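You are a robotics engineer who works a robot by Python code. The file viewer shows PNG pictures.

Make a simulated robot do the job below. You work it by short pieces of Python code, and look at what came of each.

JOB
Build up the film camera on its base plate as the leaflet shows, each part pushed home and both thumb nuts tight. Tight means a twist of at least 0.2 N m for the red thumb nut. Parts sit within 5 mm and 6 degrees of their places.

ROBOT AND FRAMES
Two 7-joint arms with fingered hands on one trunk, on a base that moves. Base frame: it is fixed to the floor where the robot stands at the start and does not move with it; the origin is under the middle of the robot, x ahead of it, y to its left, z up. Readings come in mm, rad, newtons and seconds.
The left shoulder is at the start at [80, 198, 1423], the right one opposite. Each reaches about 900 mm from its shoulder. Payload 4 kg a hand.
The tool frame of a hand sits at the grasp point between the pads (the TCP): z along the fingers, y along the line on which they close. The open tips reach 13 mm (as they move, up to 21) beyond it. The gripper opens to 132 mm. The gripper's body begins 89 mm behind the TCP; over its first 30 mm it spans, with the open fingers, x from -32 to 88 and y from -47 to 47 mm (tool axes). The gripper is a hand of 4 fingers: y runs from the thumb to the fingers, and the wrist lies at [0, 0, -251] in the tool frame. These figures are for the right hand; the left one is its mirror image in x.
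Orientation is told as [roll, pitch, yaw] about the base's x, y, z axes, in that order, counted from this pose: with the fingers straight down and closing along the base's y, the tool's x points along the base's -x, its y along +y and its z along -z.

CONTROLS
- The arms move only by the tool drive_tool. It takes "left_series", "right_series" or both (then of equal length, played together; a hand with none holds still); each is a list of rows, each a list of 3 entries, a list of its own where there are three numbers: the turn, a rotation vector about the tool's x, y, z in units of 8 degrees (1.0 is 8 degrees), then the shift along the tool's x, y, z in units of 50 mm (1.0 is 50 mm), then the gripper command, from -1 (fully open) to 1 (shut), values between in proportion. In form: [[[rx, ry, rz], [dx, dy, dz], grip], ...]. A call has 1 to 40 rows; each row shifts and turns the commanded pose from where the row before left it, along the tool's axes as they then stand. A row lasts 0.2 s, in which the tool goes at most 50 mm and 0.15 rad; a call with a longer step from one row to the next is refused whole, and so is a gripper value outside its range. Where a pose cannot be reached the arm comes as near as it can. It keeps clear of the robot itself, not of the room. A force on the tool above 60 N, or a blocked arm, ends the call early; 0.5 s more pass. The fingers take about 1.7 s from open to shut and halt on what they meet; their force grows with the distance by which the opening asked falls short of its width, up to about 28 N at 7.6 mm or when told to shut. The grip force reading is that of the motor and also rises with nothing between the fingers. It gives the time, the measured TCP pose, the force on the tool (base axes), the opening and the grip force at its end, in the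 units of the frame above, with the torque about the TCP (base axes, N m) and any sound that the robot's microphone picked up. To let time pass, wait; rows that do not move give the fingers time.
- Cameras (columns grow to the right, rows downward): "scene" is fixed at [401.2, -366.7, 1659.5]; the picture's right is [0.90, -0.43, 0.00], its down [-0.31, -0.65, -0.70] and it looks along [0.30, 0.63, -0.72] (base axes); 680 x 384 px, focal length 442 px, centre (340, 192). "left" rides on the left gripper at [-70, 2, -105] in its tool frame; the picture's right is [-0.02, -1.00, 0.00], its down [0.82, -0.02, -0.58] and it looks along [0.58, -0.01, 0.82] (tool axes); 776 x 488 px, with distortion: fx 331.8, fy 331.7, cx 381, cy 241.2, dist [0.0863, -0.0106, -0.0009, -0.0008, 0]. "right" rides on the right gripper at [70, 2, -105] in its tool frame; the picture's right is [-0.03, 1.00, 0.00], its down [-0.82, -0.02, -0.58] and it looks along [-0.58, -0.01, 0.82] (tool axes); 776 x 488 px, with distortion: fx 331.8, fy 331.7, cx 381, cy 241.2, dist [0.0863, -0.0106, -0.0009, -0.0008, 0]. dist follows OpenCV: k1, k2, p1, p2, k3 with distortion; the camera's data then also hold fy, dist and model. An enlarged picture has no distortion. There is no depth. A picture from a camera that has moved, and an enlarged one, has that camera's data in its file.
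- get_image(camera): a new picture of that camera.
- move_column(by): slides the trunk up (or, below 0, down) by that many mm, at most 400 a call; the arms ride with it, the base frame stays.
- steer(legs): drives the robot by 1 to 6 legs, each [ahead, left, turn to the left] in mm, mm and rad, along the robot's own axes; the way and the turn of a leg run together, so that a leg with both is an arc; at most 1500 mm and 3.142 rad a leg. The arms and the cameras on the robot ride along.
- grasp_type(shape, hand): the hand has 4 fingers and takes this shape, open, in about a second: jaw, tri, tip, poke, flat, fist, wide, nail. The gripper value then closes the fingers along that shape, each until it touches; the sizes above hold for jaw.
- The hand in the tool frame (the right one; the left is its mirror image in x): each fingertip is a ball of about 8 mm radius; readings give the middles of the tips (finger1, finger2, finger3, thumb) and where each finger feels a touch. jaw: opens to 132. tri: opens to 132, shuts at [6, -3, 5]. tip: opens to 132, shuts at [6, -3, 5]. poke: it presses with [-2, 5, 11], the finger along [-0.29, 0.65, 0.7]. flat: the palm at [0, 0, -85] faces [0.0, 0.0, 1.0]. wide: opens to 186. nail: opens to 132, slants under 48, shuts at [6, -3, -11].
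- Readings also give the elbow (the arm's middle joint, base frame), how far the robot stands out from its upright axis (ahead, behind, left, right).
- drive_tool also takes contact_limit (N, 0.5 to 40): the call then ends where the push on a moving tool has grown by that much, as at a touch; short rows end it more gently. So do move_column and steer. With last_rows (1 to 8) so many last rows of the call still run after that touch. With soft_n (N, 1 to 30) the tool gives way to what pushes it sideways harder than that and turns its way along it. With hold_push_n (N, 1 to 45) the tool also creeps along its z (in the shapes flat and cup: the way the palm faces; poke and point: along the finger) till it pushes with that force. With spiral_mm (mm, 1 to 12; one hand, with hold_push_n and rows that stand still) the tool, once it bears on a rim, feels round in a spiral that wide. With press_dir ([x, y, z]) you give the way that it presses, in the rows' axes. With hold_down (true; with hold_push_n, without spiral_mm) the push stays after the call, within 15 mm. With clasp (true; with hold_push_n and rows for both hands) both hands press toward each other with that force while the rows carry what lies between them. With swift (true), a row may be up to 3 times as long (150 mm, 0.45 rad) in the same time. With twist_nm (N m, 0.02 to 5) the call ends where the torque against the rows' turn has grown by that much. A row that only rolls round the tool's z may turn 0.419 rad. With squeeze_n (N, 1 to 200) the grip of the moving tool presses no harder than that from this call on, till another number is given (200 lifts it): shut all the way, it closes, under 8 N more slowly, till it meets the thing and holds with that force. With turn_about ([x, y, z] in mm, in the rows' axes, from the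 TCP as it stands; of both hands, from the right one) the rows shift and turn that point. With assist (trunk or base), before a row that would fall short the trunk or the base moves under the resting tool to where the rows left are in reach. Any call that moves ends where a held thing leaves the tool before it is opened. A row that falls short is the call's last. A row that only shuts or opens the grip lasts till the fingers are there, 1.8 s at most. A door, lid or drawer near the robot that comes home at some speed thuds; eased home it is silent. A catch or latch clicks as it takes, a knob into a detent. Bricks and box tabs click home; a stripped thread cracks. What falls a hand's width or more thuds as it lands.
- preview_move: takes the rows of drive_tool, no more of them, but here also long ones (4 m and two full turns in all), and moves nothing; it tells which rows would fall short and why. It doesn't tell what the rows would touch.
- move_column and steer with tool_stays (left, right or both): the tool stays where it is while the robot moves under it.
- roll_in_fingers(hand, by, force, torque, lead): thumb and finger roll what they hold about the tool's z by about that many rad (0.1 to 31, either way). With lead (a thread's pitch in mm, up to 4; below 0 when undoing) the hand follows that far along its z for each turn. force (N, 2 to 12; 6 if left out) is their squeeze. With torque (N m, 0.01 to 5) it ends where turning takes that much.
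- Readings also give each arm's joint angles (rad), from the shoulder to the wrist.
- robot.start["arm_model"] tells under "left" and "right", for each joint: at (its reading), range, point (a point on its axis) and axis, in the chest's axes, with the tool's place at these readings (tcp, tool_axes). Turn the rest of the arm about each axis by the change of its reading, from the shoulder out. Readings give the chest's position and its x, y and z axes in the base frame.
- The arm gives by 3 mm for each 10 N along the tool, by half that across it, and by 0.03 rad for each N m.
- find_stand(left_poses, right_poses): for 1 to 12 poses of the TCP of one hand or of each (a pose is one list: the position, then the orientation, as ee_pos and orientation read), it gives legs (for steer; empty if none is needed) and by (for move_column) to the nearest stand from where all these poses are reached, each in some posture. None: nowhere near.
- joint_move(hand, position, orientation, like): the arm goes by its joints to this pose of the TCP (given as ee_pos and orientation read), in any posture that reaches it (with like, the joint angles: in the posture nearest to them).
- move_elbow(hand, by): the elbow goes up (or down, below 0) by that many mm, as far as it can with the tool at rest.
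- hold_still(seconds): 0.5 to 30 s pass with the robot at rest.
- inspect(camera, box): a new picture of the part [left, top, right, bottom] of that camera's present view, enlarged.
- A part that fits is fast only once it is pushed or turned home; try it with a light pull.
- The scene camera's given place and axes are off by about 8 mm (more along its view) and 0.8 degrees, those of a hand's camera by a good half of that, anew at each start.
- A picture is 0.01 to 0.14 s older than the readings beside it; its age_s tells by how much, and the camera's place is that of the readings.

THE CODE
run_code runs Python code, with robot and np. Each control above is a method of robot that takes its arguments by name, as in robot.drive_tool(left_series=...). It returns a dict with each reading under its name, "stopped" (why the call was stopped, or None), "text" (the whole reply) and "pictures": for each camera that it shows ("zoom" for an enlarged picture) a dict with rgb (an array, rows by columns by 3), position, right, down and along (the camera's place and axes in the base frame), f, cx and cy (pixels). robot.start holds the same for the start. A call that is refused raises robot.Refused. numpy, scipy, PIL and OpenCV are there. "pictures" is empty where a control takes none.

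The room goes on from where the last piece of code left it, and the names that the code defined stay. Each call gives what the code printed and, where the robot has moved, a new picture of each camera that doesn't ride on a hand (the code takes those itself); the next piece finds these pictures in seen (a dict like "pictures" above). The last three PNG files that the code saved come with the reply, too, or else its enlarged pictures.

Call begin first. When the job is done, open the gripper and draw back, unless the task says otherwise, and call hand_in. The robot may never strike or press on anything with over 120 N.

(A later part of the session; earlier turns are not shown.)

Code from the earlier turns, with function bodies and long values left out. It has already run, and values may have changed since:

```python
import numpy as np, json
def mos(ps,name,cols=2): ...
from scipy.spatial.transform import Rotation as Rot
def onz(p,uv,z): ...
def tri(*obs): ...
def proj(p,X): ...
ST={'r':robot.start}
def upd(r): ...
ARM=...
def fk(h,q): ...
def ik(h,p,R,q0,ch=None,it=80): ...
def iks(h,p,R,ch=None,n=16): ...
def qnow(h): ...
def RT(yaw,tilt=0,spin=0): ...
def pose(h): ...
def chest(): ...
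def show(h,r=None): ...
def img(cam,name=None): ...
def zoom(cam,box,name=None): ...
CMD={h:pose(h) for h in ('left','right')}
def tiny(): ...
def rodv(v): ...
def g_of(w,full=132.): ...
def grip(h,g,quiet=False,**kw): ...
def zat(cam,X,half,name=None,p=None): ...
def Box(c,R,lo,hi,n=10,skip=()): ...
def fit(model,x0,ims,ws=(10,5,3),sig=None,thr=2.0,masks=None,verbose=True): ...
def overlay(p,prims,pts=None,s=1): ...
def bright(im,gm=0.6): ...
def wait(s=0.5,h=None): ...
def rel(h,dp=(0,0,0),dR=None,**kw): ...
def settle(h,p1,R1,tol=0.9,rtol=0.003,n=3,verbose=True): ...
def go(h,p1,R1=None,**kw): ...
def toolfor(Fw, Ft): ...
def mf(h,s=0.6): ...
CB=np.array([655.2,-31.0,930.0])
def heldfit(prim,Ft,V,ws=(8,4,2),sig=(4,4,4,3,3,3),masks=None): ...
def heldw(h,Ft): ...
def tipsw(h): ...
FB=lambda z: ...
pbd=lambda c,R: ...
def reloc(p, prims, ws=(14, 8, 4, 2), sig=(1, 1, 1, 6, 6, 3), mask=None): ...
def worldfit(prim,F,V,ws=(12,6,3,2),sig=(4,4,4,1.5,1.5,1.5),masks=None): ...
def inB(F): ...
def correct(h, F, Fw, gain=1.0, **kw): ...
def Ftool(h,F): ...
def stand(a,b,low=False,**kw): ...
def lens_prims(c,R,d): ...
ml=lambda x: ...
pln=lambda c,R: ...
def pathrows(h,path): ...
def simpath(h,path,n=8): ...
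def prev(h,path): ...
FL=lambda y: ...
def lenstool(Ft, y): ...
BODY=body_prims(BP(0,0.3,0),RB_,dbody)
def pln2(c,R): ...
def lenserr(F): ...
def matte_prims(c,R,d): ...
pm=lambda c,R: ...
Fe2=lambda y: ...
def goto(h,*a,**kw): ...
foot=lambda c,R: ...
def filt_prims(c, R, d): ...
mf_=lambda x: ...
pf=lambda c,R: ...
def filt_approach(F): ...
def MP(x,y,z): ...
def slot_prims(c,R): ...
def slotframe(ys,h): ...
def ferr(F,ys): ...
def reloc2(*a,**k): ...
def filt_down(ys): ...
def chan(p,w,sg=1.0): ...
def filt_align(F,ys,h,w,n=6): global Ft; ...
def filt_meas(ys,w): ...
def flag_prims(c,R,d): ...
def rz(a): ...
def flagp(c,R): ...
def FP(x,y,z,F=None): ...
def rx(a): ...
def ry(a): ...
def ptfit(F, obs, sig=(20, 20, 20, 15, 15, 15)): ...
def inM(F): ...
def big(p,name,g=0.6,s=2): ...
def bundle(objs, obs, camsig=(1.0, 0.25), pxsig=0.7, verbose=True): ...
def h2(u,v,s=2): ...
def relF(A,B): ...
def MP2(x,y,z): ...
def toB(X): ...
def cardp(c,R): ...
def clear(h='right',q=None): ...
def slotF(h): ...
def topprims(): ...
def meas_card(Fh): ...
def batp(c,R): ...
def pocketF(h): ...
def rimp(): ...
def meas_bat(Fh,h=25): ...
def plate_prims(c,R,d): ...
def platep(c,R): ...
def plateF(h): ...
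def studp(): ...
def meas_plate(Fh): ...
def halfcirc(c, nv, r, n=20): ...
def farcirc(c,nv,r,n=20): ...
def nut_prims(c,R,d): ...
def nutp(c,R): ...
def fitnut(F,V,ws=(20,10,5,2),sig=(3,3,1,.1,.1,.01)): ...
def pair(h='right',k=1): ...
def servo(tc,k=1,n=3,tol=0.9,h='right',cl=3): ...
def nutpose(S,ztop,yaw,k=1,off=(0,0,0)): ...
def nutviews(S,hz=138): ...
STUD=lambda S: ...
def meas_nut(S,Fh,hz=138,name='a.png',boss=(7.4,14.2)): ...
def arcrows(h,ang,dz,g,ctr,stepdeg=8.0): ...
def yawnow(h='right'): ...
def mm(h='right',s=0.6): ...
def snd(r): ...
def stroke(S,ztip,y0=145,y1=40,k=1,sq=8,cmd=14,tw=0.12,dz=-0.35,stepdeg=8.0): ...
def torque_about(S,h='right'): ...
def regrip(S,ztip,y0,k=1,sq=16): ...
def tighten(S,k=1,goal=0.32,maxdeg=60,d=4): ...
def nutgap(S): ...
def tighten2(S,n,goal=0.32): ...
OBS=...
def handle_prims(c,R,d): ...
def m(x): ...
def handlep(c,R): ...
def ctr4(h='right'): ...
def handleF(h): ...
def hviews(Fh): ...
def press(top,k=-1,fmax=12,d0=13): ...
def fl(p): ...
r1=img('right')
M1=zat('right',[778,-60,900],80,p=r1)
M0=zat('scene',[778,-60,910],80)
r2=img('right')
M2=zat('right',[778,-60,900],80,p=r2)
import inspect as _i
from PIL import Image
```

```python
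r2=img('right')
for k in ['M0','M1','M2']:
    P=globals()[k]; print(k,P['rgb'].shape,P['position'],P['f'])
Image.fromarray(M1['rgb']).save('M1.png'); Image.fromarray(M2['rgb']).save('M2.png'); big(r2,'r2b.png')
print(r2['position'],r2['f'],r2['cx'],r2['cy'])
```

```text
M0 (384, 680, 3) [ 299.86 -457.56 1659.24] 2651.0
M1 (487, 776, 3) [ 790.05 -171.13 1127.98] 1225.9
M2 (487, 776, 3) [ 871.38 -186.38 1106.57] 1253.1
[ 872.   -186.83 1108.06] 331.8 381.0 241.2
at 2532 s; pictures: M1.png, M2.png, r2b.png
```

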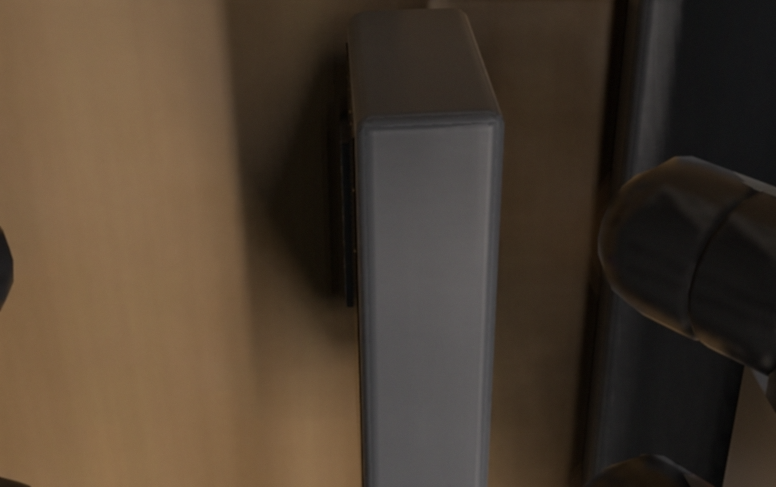

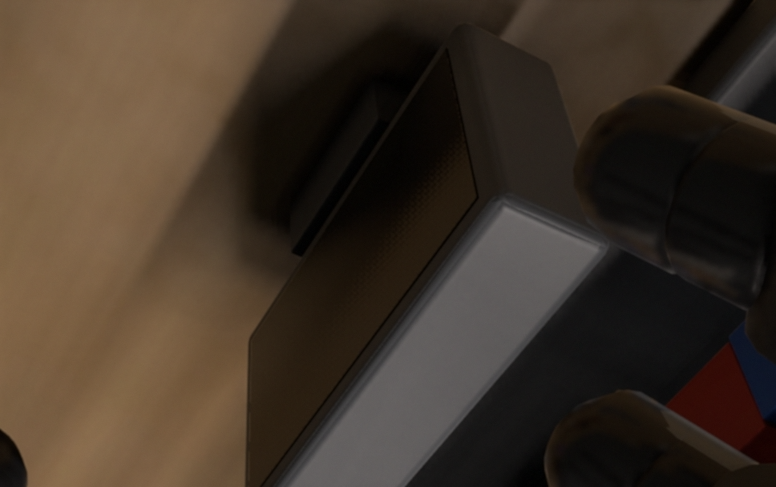

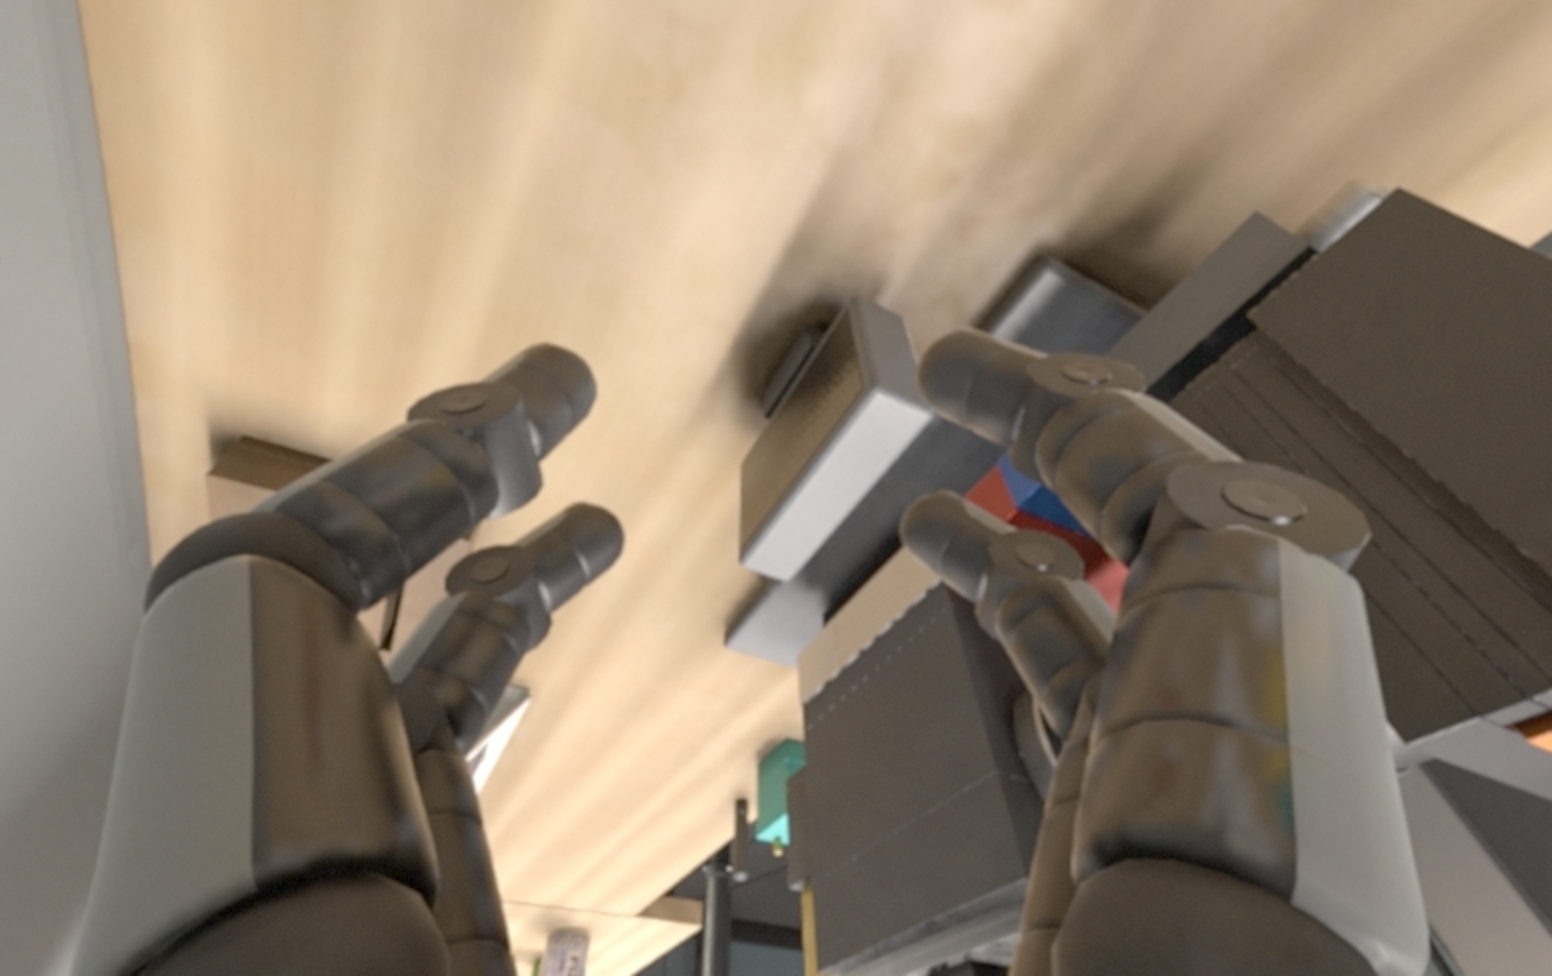

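```python
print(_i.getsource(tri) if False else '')
try:
    print(tri((M1,(360,120)),(M2,(500,195))))
    print(tri((M1,(503,115)),(M2,(607,243))))
    print(tri((M1,(352,15)),(M2,(463,24))))
    print(tri((M1,(466,10)),(M2,(551,64))))
except Exception as e: print(e)
for uv in [(742/2,565/2),(783/2,582/2),(877/2,390/2),(934/2,413/2)]:
    print(onz(r2,uv,935))
for uv in [(215,75),(260,50)]: print(onz(M0,uv,935))
for uv in [(370,85),(292,250)]: print(onz(M2,uv,862), onz(M2,uv,872))
```

```text
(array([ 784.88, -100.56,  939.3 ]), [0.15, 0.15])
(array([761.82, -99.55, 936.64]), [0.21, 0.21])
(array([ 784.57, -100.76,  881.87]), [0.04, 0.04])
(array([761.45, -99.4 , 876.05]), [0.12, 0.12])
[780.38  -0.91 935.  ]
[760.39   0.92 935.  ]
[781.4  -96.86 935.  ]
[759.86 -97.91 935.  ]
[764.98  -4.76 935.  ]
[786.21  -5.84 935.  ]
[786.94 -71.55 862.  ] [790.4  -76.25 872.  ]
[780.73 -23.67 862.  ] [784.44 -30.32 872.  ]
at 2532 s; pictures: none, as the robot has not moved
```

```python
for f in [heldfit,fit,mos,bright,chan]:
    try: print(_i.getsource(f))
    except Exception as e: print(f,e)
MD=[11.,49.,62.]
def monp(c,R): return [Box(c,R,[-MD[0],-MD[1],-MD[2]],[MD[0],MD[1],0])]
FMo=(np.array([773.,-51,937]),np.eye(3))
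FMo=worldfit(monp,FMo,[M1,M2,r2,M0],ws=(14,8,4,3),sig=(4,4,4,0.1,0.1,2))
print(FMo)
mos([overlay(p,monp(*FMo)) for p in (M1,M2,r2,M0)],'o.png')
```

```text
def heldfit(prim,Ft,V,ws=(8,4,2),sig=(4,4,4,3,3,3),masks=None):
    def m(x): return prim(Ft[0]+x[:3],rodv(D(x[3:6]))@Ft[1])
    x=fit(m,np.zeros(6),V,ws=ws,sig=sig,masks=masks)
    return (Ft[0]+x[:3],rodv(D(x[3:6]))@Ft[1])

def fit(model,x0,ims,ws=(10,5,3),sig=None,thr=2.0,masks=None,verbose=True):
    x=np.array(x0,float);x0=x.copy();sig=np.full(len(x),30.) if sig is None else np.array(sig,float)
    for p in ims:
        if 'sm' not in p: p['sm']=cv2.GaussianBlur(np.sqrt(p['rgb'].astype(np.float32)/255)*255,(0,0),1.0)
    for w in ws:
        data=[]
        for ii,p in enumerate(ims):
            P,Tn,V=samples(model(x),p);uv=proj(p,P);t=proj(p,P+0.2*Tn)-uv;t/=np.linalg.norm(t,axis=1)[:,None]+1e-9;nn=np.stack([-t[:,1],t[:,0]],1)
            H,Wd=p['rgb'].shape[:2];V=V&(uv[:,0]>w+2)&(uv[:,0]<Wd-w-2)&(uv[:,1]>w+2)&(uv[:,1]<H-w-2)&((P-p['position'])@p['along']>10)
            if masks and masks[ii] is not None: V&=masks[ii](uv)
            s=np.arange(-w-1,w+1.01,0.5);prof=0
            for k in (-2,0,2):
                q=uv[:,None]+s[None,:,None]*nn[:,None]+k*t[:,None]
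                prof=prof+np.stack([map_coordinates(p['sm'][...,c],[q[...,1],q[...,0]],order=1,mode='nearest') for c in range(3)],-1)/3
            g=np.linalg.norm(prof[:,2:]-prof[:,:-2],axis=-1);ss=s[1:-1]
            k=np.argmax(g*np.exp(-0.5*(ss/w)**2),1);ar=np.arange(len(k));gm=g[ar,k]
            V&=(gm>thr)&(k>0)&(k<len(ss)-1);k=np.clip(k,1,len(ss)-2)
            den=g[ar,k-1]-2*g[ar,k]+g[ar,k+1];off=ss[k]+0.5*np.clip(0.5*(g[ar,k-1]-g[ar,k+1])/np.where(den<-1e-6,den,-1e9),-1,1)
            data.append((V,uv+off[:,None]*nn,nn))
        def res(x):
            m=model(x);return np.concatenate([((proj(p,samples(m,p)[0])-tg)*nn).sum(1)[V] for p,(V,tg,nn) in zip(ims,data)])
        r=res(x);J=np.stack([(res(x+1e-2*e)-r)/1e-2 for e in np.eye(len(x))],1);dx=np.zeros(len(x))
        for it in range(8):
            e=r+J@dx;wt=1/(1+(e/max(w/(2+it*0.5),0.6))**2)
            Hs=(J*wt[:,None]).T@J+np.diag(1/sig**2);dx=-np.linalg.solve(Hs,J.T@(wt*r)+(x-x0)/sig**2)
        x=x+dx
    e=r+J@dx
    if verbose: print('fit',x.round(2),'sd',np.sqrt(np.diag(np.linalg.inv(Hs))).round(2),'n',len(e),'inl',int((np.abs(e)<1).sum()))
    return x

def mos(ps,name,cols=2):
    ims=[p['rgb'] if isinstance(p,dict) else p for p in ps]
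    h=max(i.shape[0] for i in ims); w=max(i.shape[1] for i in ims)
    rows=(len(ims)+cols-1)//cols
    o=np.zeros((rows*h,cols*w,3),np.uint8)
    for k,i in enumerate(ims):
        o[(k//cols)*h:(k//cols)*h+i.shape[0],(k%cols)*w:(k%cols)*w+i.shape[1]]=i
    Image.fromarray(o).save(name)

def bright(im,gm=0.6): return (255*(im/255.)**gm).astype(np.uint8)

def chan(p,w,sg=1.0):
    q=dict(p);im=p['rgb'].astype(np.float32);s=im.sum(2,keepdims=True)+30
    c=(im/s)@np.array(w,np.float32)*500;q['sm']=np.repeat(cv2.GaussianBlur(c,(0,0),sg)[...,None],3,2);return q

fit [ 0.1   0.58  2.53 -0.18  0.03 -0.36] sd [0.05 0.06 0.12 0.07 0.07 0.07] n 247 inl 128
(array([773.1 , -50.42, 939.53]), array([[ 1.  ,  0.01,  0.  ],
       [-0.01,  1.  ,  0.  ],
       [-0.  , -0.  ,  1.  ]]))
at 2532 s; pictures: o.png
```

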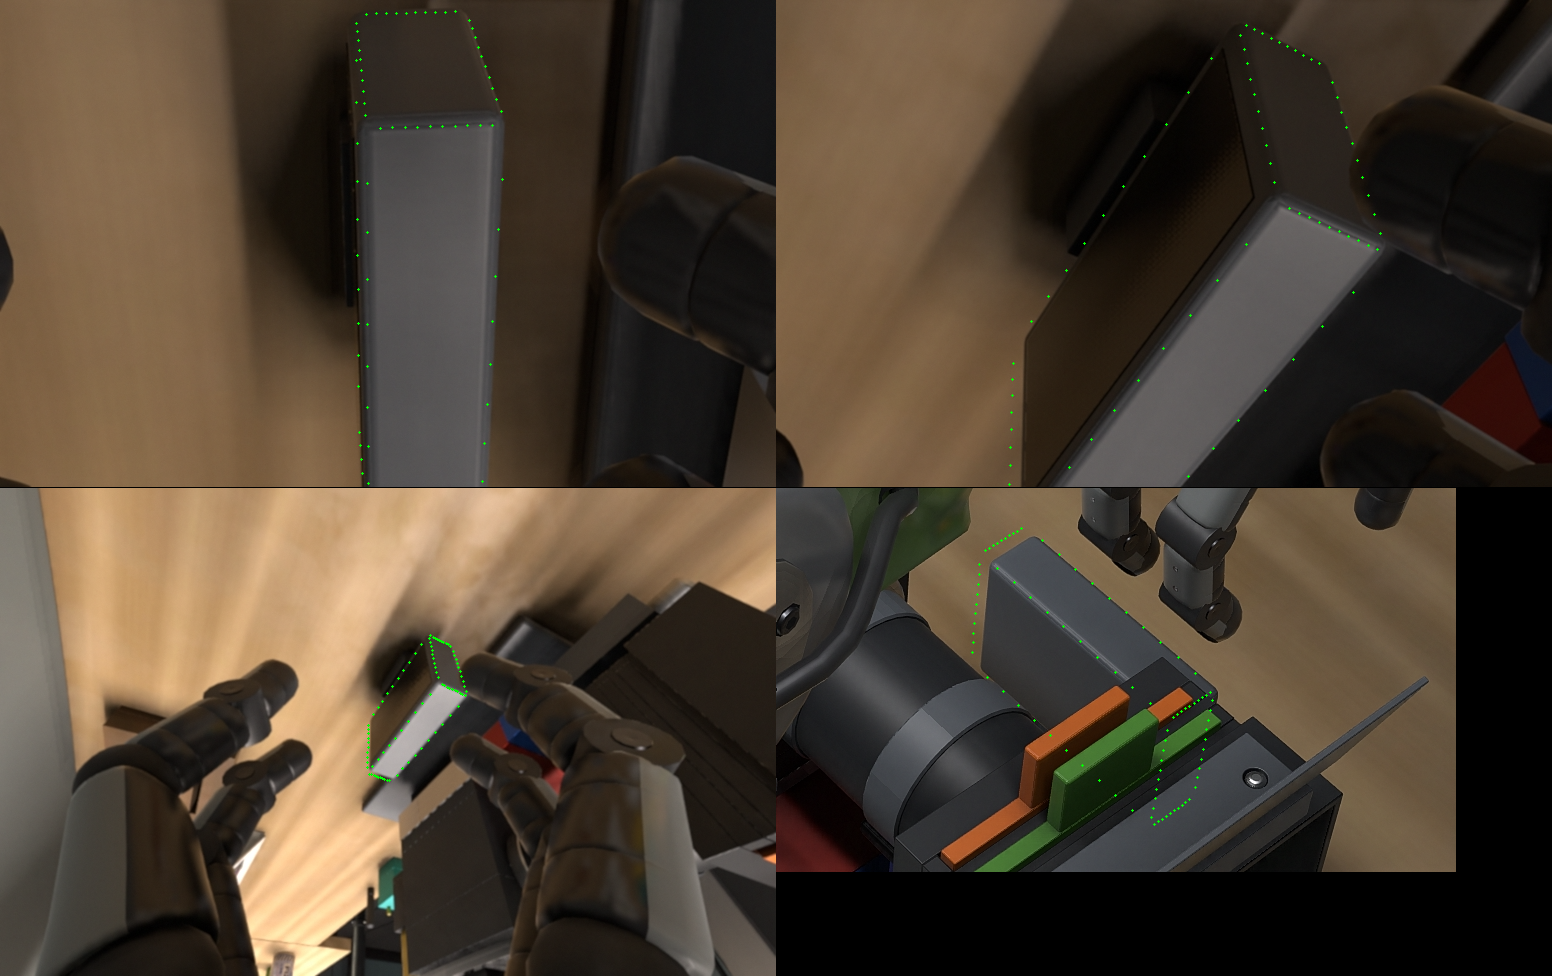

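```python
def mm_(x):
    return [Box(np.array([x[0],x[1],x[2]]),rz(x[3]),[-x[4],-x[5],-x[6]],[x[4],x[5],0])]
x=fit(mm_,[773,-52,938,-.3,11.3,47.5,60],[M1,M2,r2],ws=(10,6,3,2),sig=(4,4,4,2,2,3,4))
z1=zat('right',[780,-50,900],75,p=r2)
mos([overlay(p,mm_(x)) for p in (M1,M2,z1)]+[bright(z1['rgb'],0.45)],'o.png')
```

```text
fit [773.1  -53.55 939.3    0.27  11.25  46.71  61.06] sd [0.06 0.15 0.14 0.07 0.03 0.13 0.18] n 221 inl 150
at 2532 s; pictures: o.png
```

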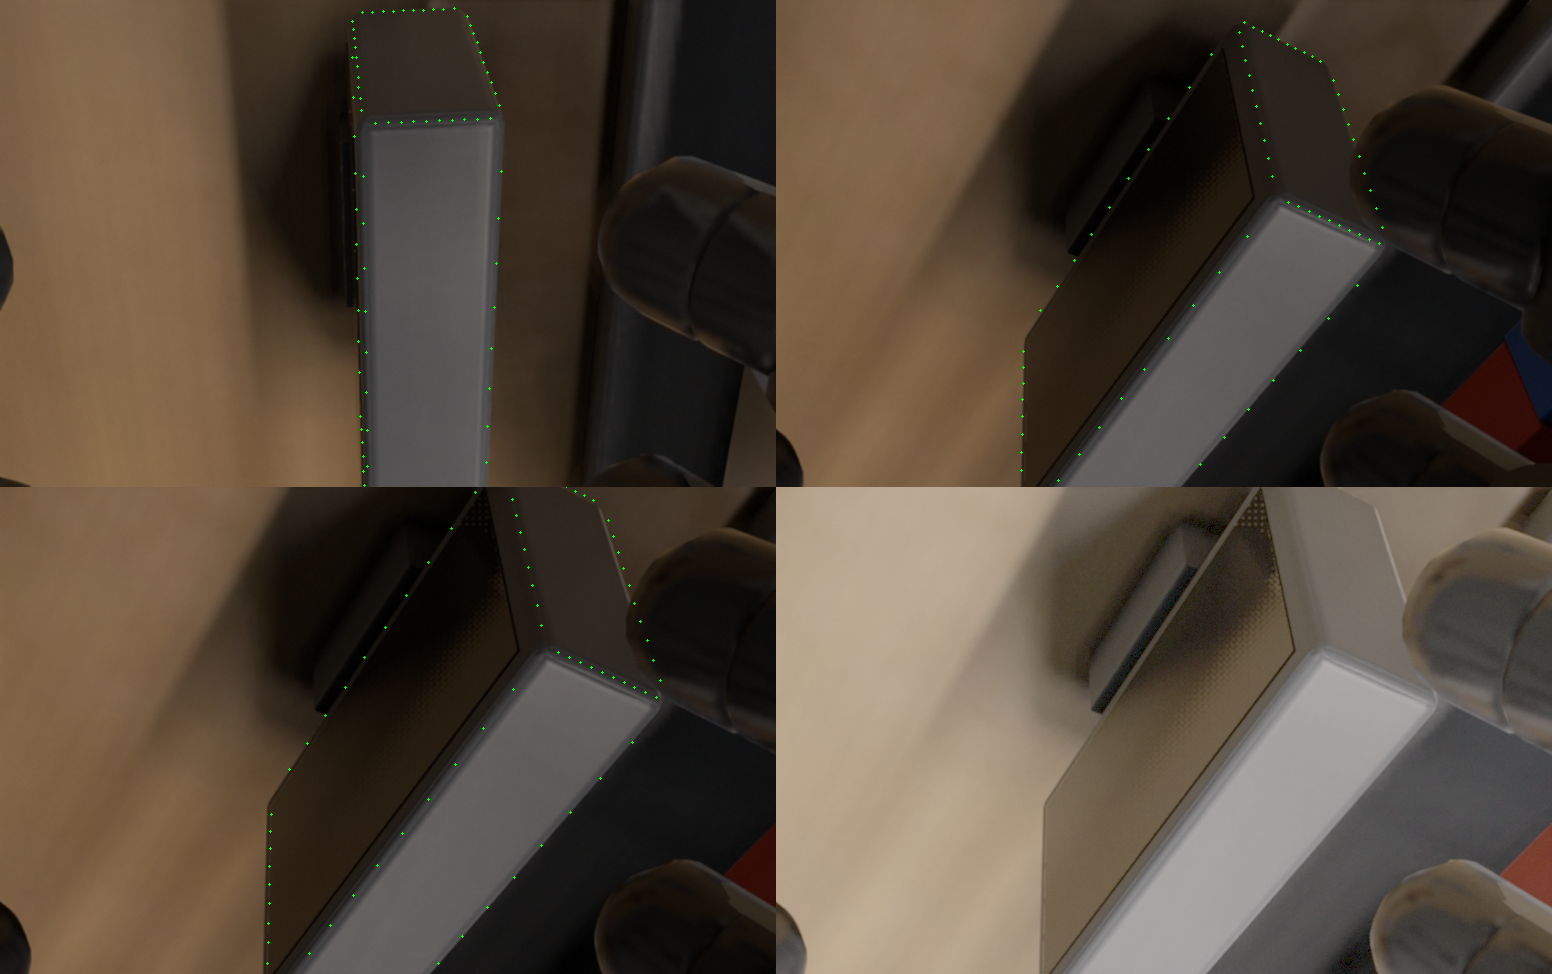

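```python
MD=[11.25,46.7,61.]
FMo=(np.array([773.1,-53.5,939.3]),rz(0.2))
l=img('left','l.png')
s=img('scene')
import glob,os
print(sorted(glob.glob('*.png'),key=os.path.getmtime)[-60:])
z=zoom('scene',[235,0,385,120],'z.png')
```

```text
['h1.png', 'h2.png', 'h3.png', 'c.png', 'b.png', 'a.png', 't.png', 'M1.png', 'M2.png', 'r2b.png', 'o.png', 'l.png']
at 2532 s; pictures: l.png, z.png
```

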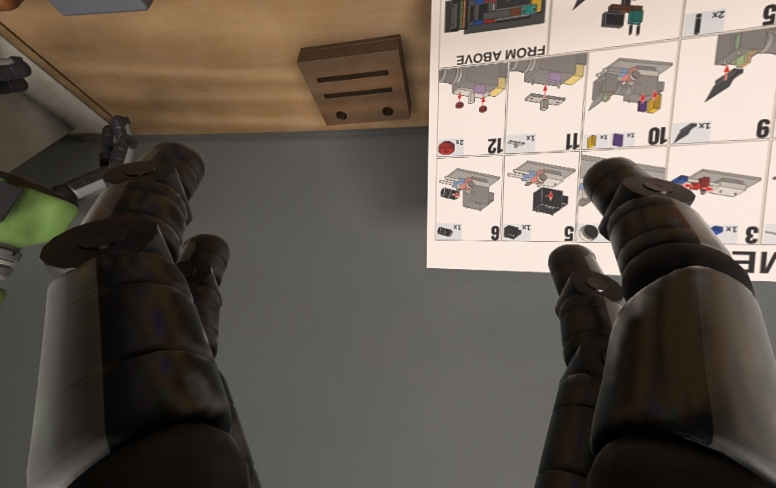

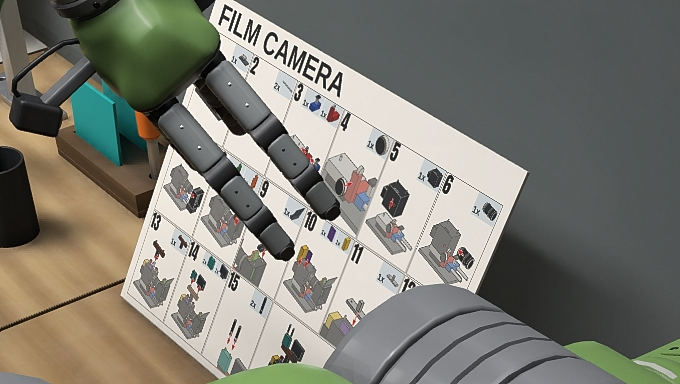

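```python
p,R=pose('left');print(p,R.round(2), l['position'],l['along'])
R1=RT(-5,-2,175)
p1=np.array([735,400,1150.])
prev('left',[(p1,R1)])
print(R1.round(2))
```

```text
[ 724.37  266.03 1201.5 ] [[ 0.86 -0.19  0.47]
 [-0.12 -0.98 -0.17]
 [ 0.49  0.09 -0.87]] [ 616.58  287.18 1258.19] [ 0.89 -0.19 -0.42]
  sim [ 735.  400. 1150.] [ 0.36  0.62  0.81  0.59  1.25 -2.83 -0.68] el [ 472.  297. 1301.] err 0.000
3 every row is in reach
[[ 1.   -0.   -0.03]
 [ 0.   -1.    0.  ]
 [-0.03 -0.   -1.  ]]
at 2532 s; pictures: scene
```

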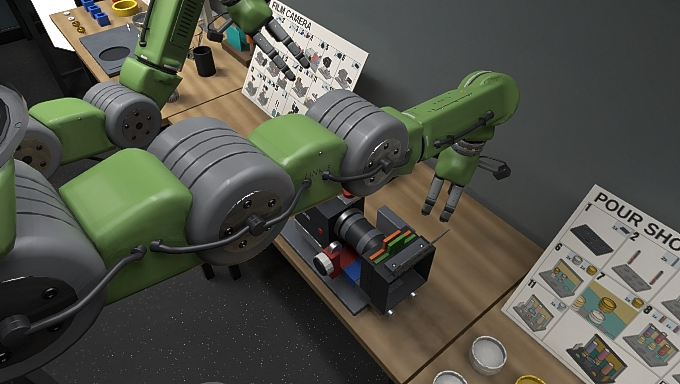

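```python
r=goto('left',[735,440,1150.],RT(-5,5,175),quiet=True)
wait(0.5)
l=img('left','l.png')
```

```text
at 2535 s; pictures: scene, l.png
```

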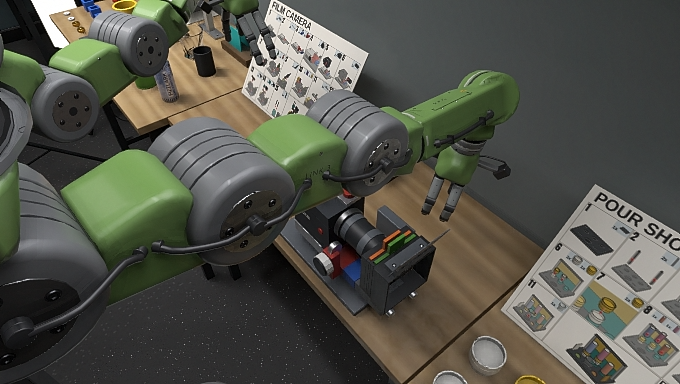

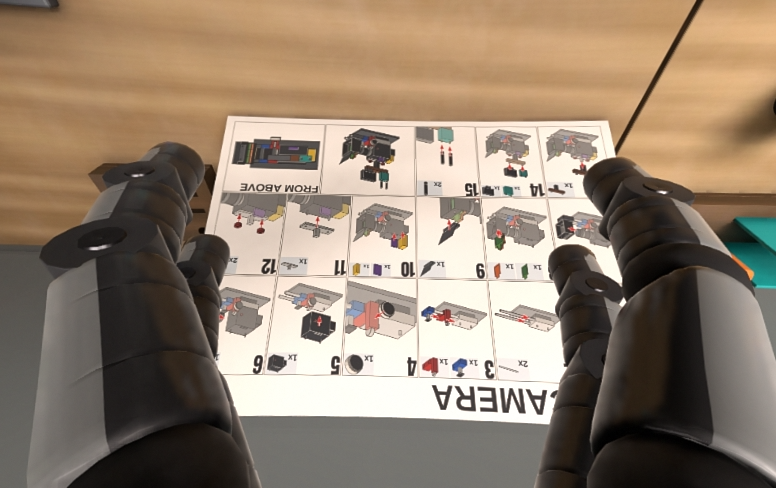

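```python
zs=[zoom('left',b) for b in ([445,122,575,204],[385,122,515,204],[305,120,435,202],[210,118,340,200])]
mos([np.ascontiguousarray(z['rgb'][::-1,::-1]) for z in zs],'o.png')
```

```text
at 2535 s; pictures: o.png
```

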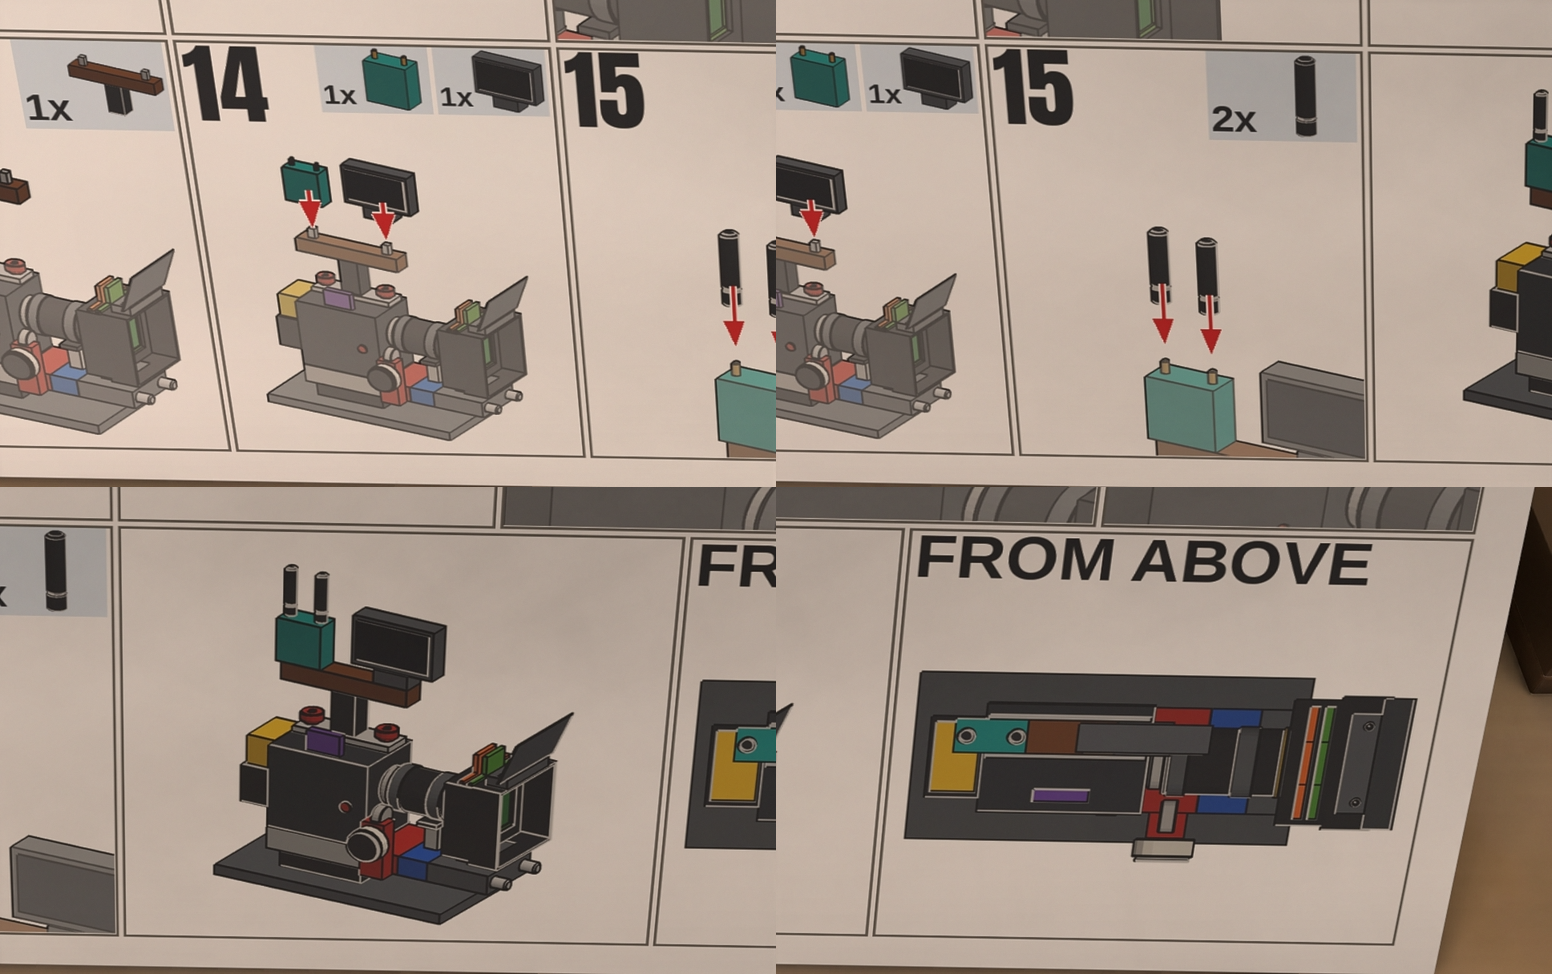

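```python
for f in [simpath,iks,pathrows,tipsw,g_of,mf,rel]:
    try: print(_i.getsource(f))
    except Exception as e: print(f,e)
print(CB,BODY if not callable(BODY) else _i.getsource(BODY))
print(clear(), ST['r']['right_arm_joints'] if 'right_arm_joints' in ST['r'] else list(ST['r'].keys()))
```

```text
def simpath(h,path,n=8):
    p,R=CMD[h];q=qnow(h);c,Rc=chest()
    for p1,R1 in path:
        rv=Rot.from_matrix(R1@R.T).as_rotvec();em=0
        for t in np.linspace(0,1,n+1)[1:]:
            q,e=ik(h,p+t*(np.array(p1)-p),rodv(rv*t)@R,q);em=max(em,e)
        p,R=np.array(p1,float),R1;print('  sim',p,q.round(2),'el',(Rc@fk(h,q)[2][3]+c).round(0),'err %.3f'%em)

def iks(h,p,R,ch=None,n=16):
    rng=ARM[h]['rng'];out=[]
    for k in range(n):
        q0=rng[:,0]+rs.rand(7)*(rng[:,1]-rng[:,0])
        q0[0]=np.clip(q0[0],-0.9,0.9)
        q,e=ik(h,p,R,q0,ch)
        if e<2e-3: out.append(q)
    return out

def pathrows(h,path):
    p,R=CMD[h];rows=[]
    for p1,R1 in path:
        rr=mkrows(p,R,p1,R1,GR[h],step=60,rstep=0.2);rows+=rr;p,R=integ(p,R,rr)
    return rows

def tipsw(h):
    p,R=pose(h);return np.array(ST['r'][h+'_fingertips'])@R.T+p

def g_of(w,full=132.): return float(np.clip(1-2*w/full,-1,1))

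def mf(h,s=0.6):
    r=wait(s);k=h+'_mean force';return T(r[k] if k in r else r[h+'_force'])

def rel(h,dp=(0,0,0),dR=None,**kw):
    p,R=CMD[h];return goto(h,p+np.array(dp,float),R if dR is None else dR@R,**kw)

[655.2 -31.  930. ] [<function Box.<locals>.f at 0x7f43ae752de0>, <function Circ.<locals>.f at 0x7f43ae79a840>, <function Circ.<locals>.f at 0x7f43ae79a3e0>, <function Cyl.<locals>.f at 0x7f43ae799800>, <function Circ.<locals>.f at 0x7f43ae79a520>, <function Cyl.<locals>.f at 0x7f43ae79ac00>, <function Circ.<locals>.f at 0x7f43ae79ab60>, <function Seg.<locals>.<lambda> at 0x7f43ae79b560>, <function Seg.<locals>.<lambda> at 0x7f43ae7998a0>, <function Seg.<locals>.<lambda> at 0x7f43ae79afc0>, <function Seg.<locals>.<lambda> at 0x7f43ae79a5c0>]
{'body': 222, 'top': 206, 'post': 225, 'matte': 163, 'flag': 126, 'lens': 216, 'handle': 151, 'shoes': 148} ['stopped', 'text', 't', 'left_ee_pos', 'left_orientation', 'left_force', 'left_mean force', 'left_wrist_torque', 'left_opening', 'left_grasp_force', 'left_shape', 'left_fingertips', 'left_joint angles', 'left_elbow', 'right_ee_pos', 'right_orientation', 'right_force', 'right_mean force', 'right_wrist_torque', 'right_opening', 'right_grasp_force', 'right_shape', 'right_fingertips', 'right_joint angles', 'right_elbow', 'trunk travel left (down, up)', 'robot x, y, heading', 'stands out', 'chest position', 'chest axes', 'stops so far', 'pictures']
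at 2535 s; pictures: none, as the robot has not moved
```

```python
def simc(h,path,n=8):
    p,R=CMD[h];q=qnow(h);c,Rc=chest()
    for p1,R1 in path:
        rv=Rot.from_matrix(R1@R.T).as_rotvec();em=0;mn={}
        for t in np.linspace(0,1,n+1)[1:]:
            q,e=ik(h,p+t*(np.array(p1)-p),rodv(rv*t)@R,q);em=max(em,e)
            for k,v in clear(h,q).items(): mn[k]=min(mn.get(k,1e9),v)
        p,R=np.array(p1,float),R1;k=min(mn,key=mn.get)
        print('  sim',p,q.round(2),'el',(Rc@fk(h,q)[2][3]+c).round(0),'err %.3f'%em,k,mn[k])
path=[([790,-70,1000],RT(100,4)),([773,-58,975],RT(90)),([773,-58,928],RT(90)),([790,-58,1100],RT(90)),([790,-58,1230],RT(90))]
simc('right',path); prev('right',path[:4])
print(ARM['right']['rng'].round(2).T)
print(ST['r']['trunk travel left (down, up)'])
```

```text
sim [ 790.  -70. 1000.] [-0.18  0.71  0.38  0.62  2.49  2.11 -0.7 ] el [ 491. -143. 1246.] err 0.001 shoes 82
  sim [773. -58. 975.] [-0.24  0.63  0.37  0.69  2.43  2.09 -0.47] el [ 474. -131. 1226.] err 0.000 shoes 48
  sim [773. -58. 928.] [-0.24  0.69  0.23  0.64  2.53  1.89 -0.37] el [ 477. -130. 1219.] err 0.001 shoes 19
  sim [ 790.  -58. 1100.] [-0.23  0.73  0.59  0.58  2.21  2.43 -0.7 ] el [ 497. -127. 1289.] err 0.000 shoes 32
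  sim [ 790.  -58. 1230.] [-0.23  0.92  0.82  0.27  1.99  2.7  -0.92] el [ 507. -125. 1383.] err 0.000 flag 143
  sim [ 790.  -70. 1000.] [-0.18  0.71  0.38  0.62  2.49  2.11 -0.7 ] el [ 491. -143. 1246.] err 0.001
  sim [773. -58. 975.] [-0.24  0.63  0.37  0.69  2.43  2.09 -0.47] el [ 474. -131. 1226.] err 0.000
  sim [773. -58. 928.] [-0.24  0.69  0.23  0.64  2.53  1.89 -0.37] el [ 477. -130. 1219.] err 0.001
  sim [ 790.  -58. 1100.] [-0.23  0.73  0.59  0.58  2.21  2.43 -0.7 ] el [ 497. -127. 1289.] err 0.000
7 every row is in reach
[[-1.87 -1.15 -0.45  0.03 -2.86 -2.86 -3.  ]
 [ 1.87  2.16  1.66  2.57  2.86  2.86  3.  ]]
[-833.0, 7.0]
at 2535 s; pictures: scene
```

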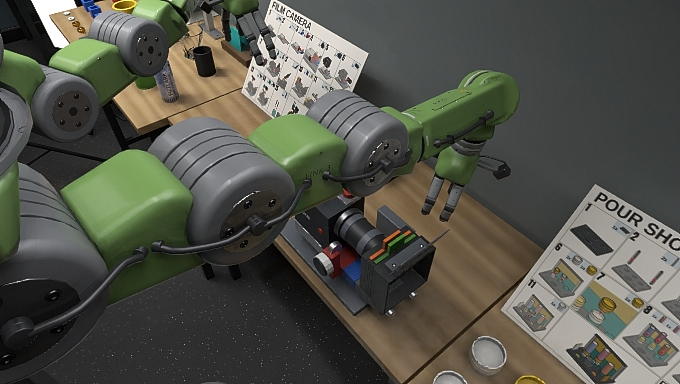

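```python
goto('right',[790,-70,1000],RT(100,4),g=g_of(42),quiet=True)
go('right',[773,-58,968],RT(90),step=15)
print(clear())
wait(0.5)
m3=img('right');m4=zat('right',[773,-55,930],70,p=m3)
F3=worldfit(monp,FMo,[m4],ws=(14,8,4,2),sig=(4,4,0.5,0.1,0.1,2))
print(F3, tipsw('right').round(1))
mos([overlay(m3,monp(*F3)),overlay(m4,monp(*F3))],'o.png')
```

```text
R t 2537.8 p [773.  -57.8 967.8] z[-0.001, 0.0, -1.0] y[-1.0, 0.0, 0.001] F [0.3 0.4 1.2] M [-0.01  0.01  0.01] op 42.9 gf 0.0 q [-0.24  0.78 -0.03  0.99  2.4   2.15 -0.51] el [ 472. -131. 1208.] 
{'body': 128, 'top': 107, 'post': 118, 'matte': 88, 'flag': 76, 'lens': 132, 'handle': 47, 'shoes': 38}
fit [ 1.29  0.5  -0.19 -0.    0.    0.47] sd [0.06 0.47 0.48 0.1  0.1  0.13] n 27 inl 19
(array([774.39, -53.  , 939.11]), array([[ 1.  , -0.01,  0.  ],
       [ 0.01,  1.  ,  0.  ],
       [-0.  , -0.  ,  1.  ]])) [[743.9 -76.2 963. ]
 [743.6 -40.3 963.1]
 [802.2 -39.8 962.9]
 [802.5 -75.4 962.7]]
at 2538 s; pictures: scene, o.png
```

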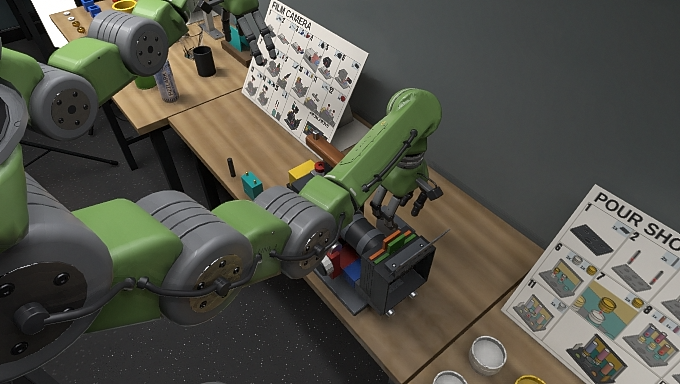

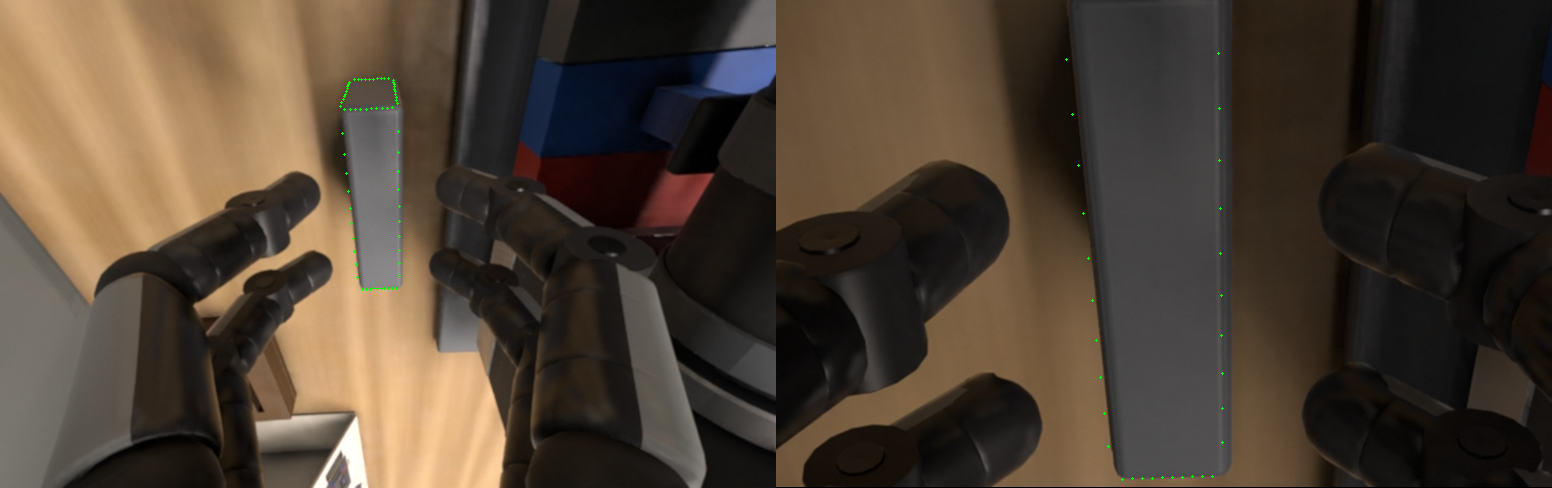

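```python
r=upd(robot.move_elbow(hand='right',by=35));print(r['stopped']);show('right');print(clear())
r=goto('right',[773,-57,945],RT(90),step=5,contact_limit=4,quiet=True);print(r['stopped'],clear())
if not r['stopped']:
    r=goto('right',[773,-57,928],RT(90),step=4,contact_limit=4,quiet=True);print(r['stopped'],clear())
show('right');wait(.5)
m3=img('right');big(m3,'a.png')
```

```text
None
R t 2539.3 p [772.7 -57.9 967.8] z[0.001, -0.002, -1.0] y[-1.0, 0.0, -0.001] F [ 0.5 -0.7 -0.4] M [0.02 0.01 0.02] op 42.9 gf 0.2 q [-0.24  0.62  0.4   0.62  2.48  2.   -0.43] el [ 470. -133. 1235.] 
{'body': 136, 'top': 115, 'post': 125, 'matte': 108, 'flag': 92, 'lens': 145, 'handle': 57, 'shoes': 47}
None {'body': 118, 'top': 98, 'post': 109, 'matte': 93, 'flag': 86, 'lens': 129, 'handle': 41, 'shoes': 33}
None {'body': 104, 'top': 85, 'post': 99, 'matte': 82, 'flag': 81, 'lens': 116, 'handle': 29, 'shoes': 23}
R t 2542.8 p [772.5 -56.1 931.8] z[-0.001, -0.002, -1.0] y[-1.0, 0.0, 0.001] F [ 0.5 -0.4  0.3] M [-0.03 -0.03  0.  ] op 42.9 gf 0.0 q [-0.24  0.67  0.27  0.59  2.55  1.85 -0.35] el [ 475. -132. 1232.]
at 2543 s; pictures: scene, a.png
```

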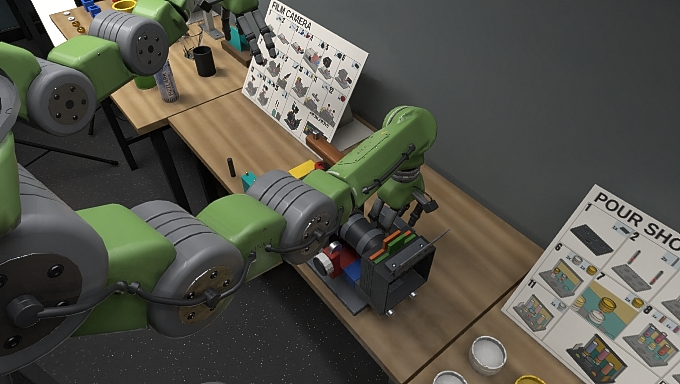

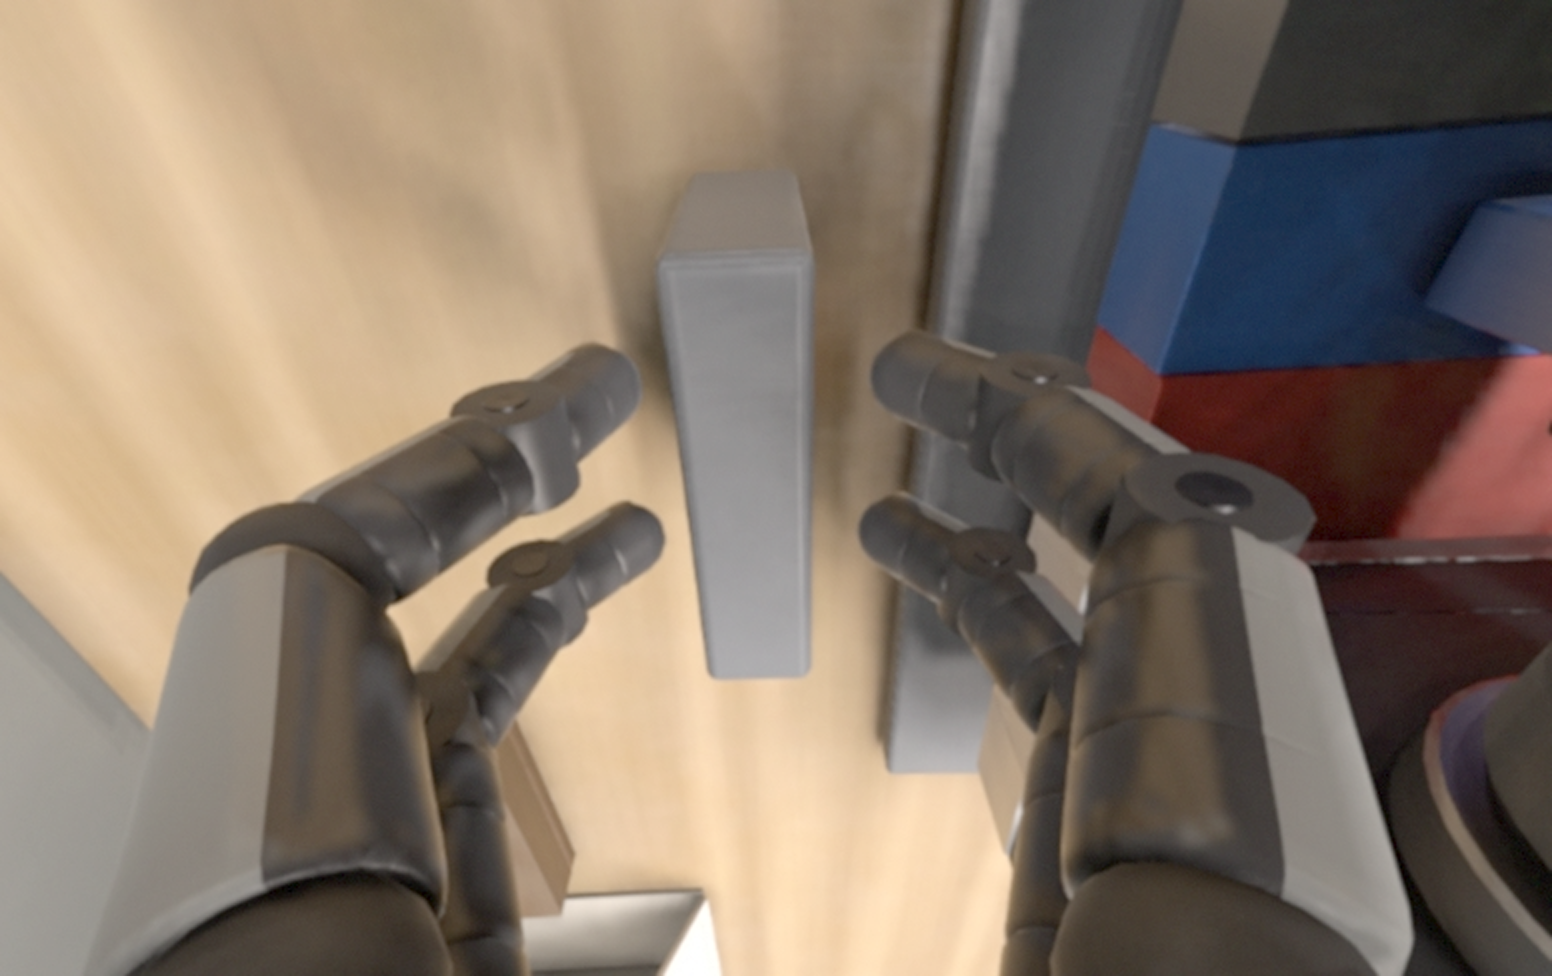

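```python
F3=worldfit(monp,FMo,[m3],ws=(6,4,2),sig=(3,3,0.5,0.1,0.1,2))
print(F3, tipsw('right').round(1), pose('right')[0], CMD['right'][0])
Image.fromarray(overlay(m3,monp(*F3),tipsw('right'),s=2)).save('a.png')
```

```text
fit [ 0.87 -0.37  1.35 -0.07  0.03 -0.31] sd [0.12 0.11 0.24 0.08 0.09 0.19] n 70 inl 60
(array([773.97, -53.87, 940.65]), array([[ 1.,  0.,  0.],
       [-0.,  1.,  0.],
       [-0., -0.,  1.]])) [[743.3 -74.5 927.1]
 [743.  -38.6 927.2]
 [801.6 -38.1 927. ]
 [801.9 -73.7 926.8]] [772.37 -56.09 931.9 ] [773. -57. 928.]
at 2543 s; pictures: a.png
```

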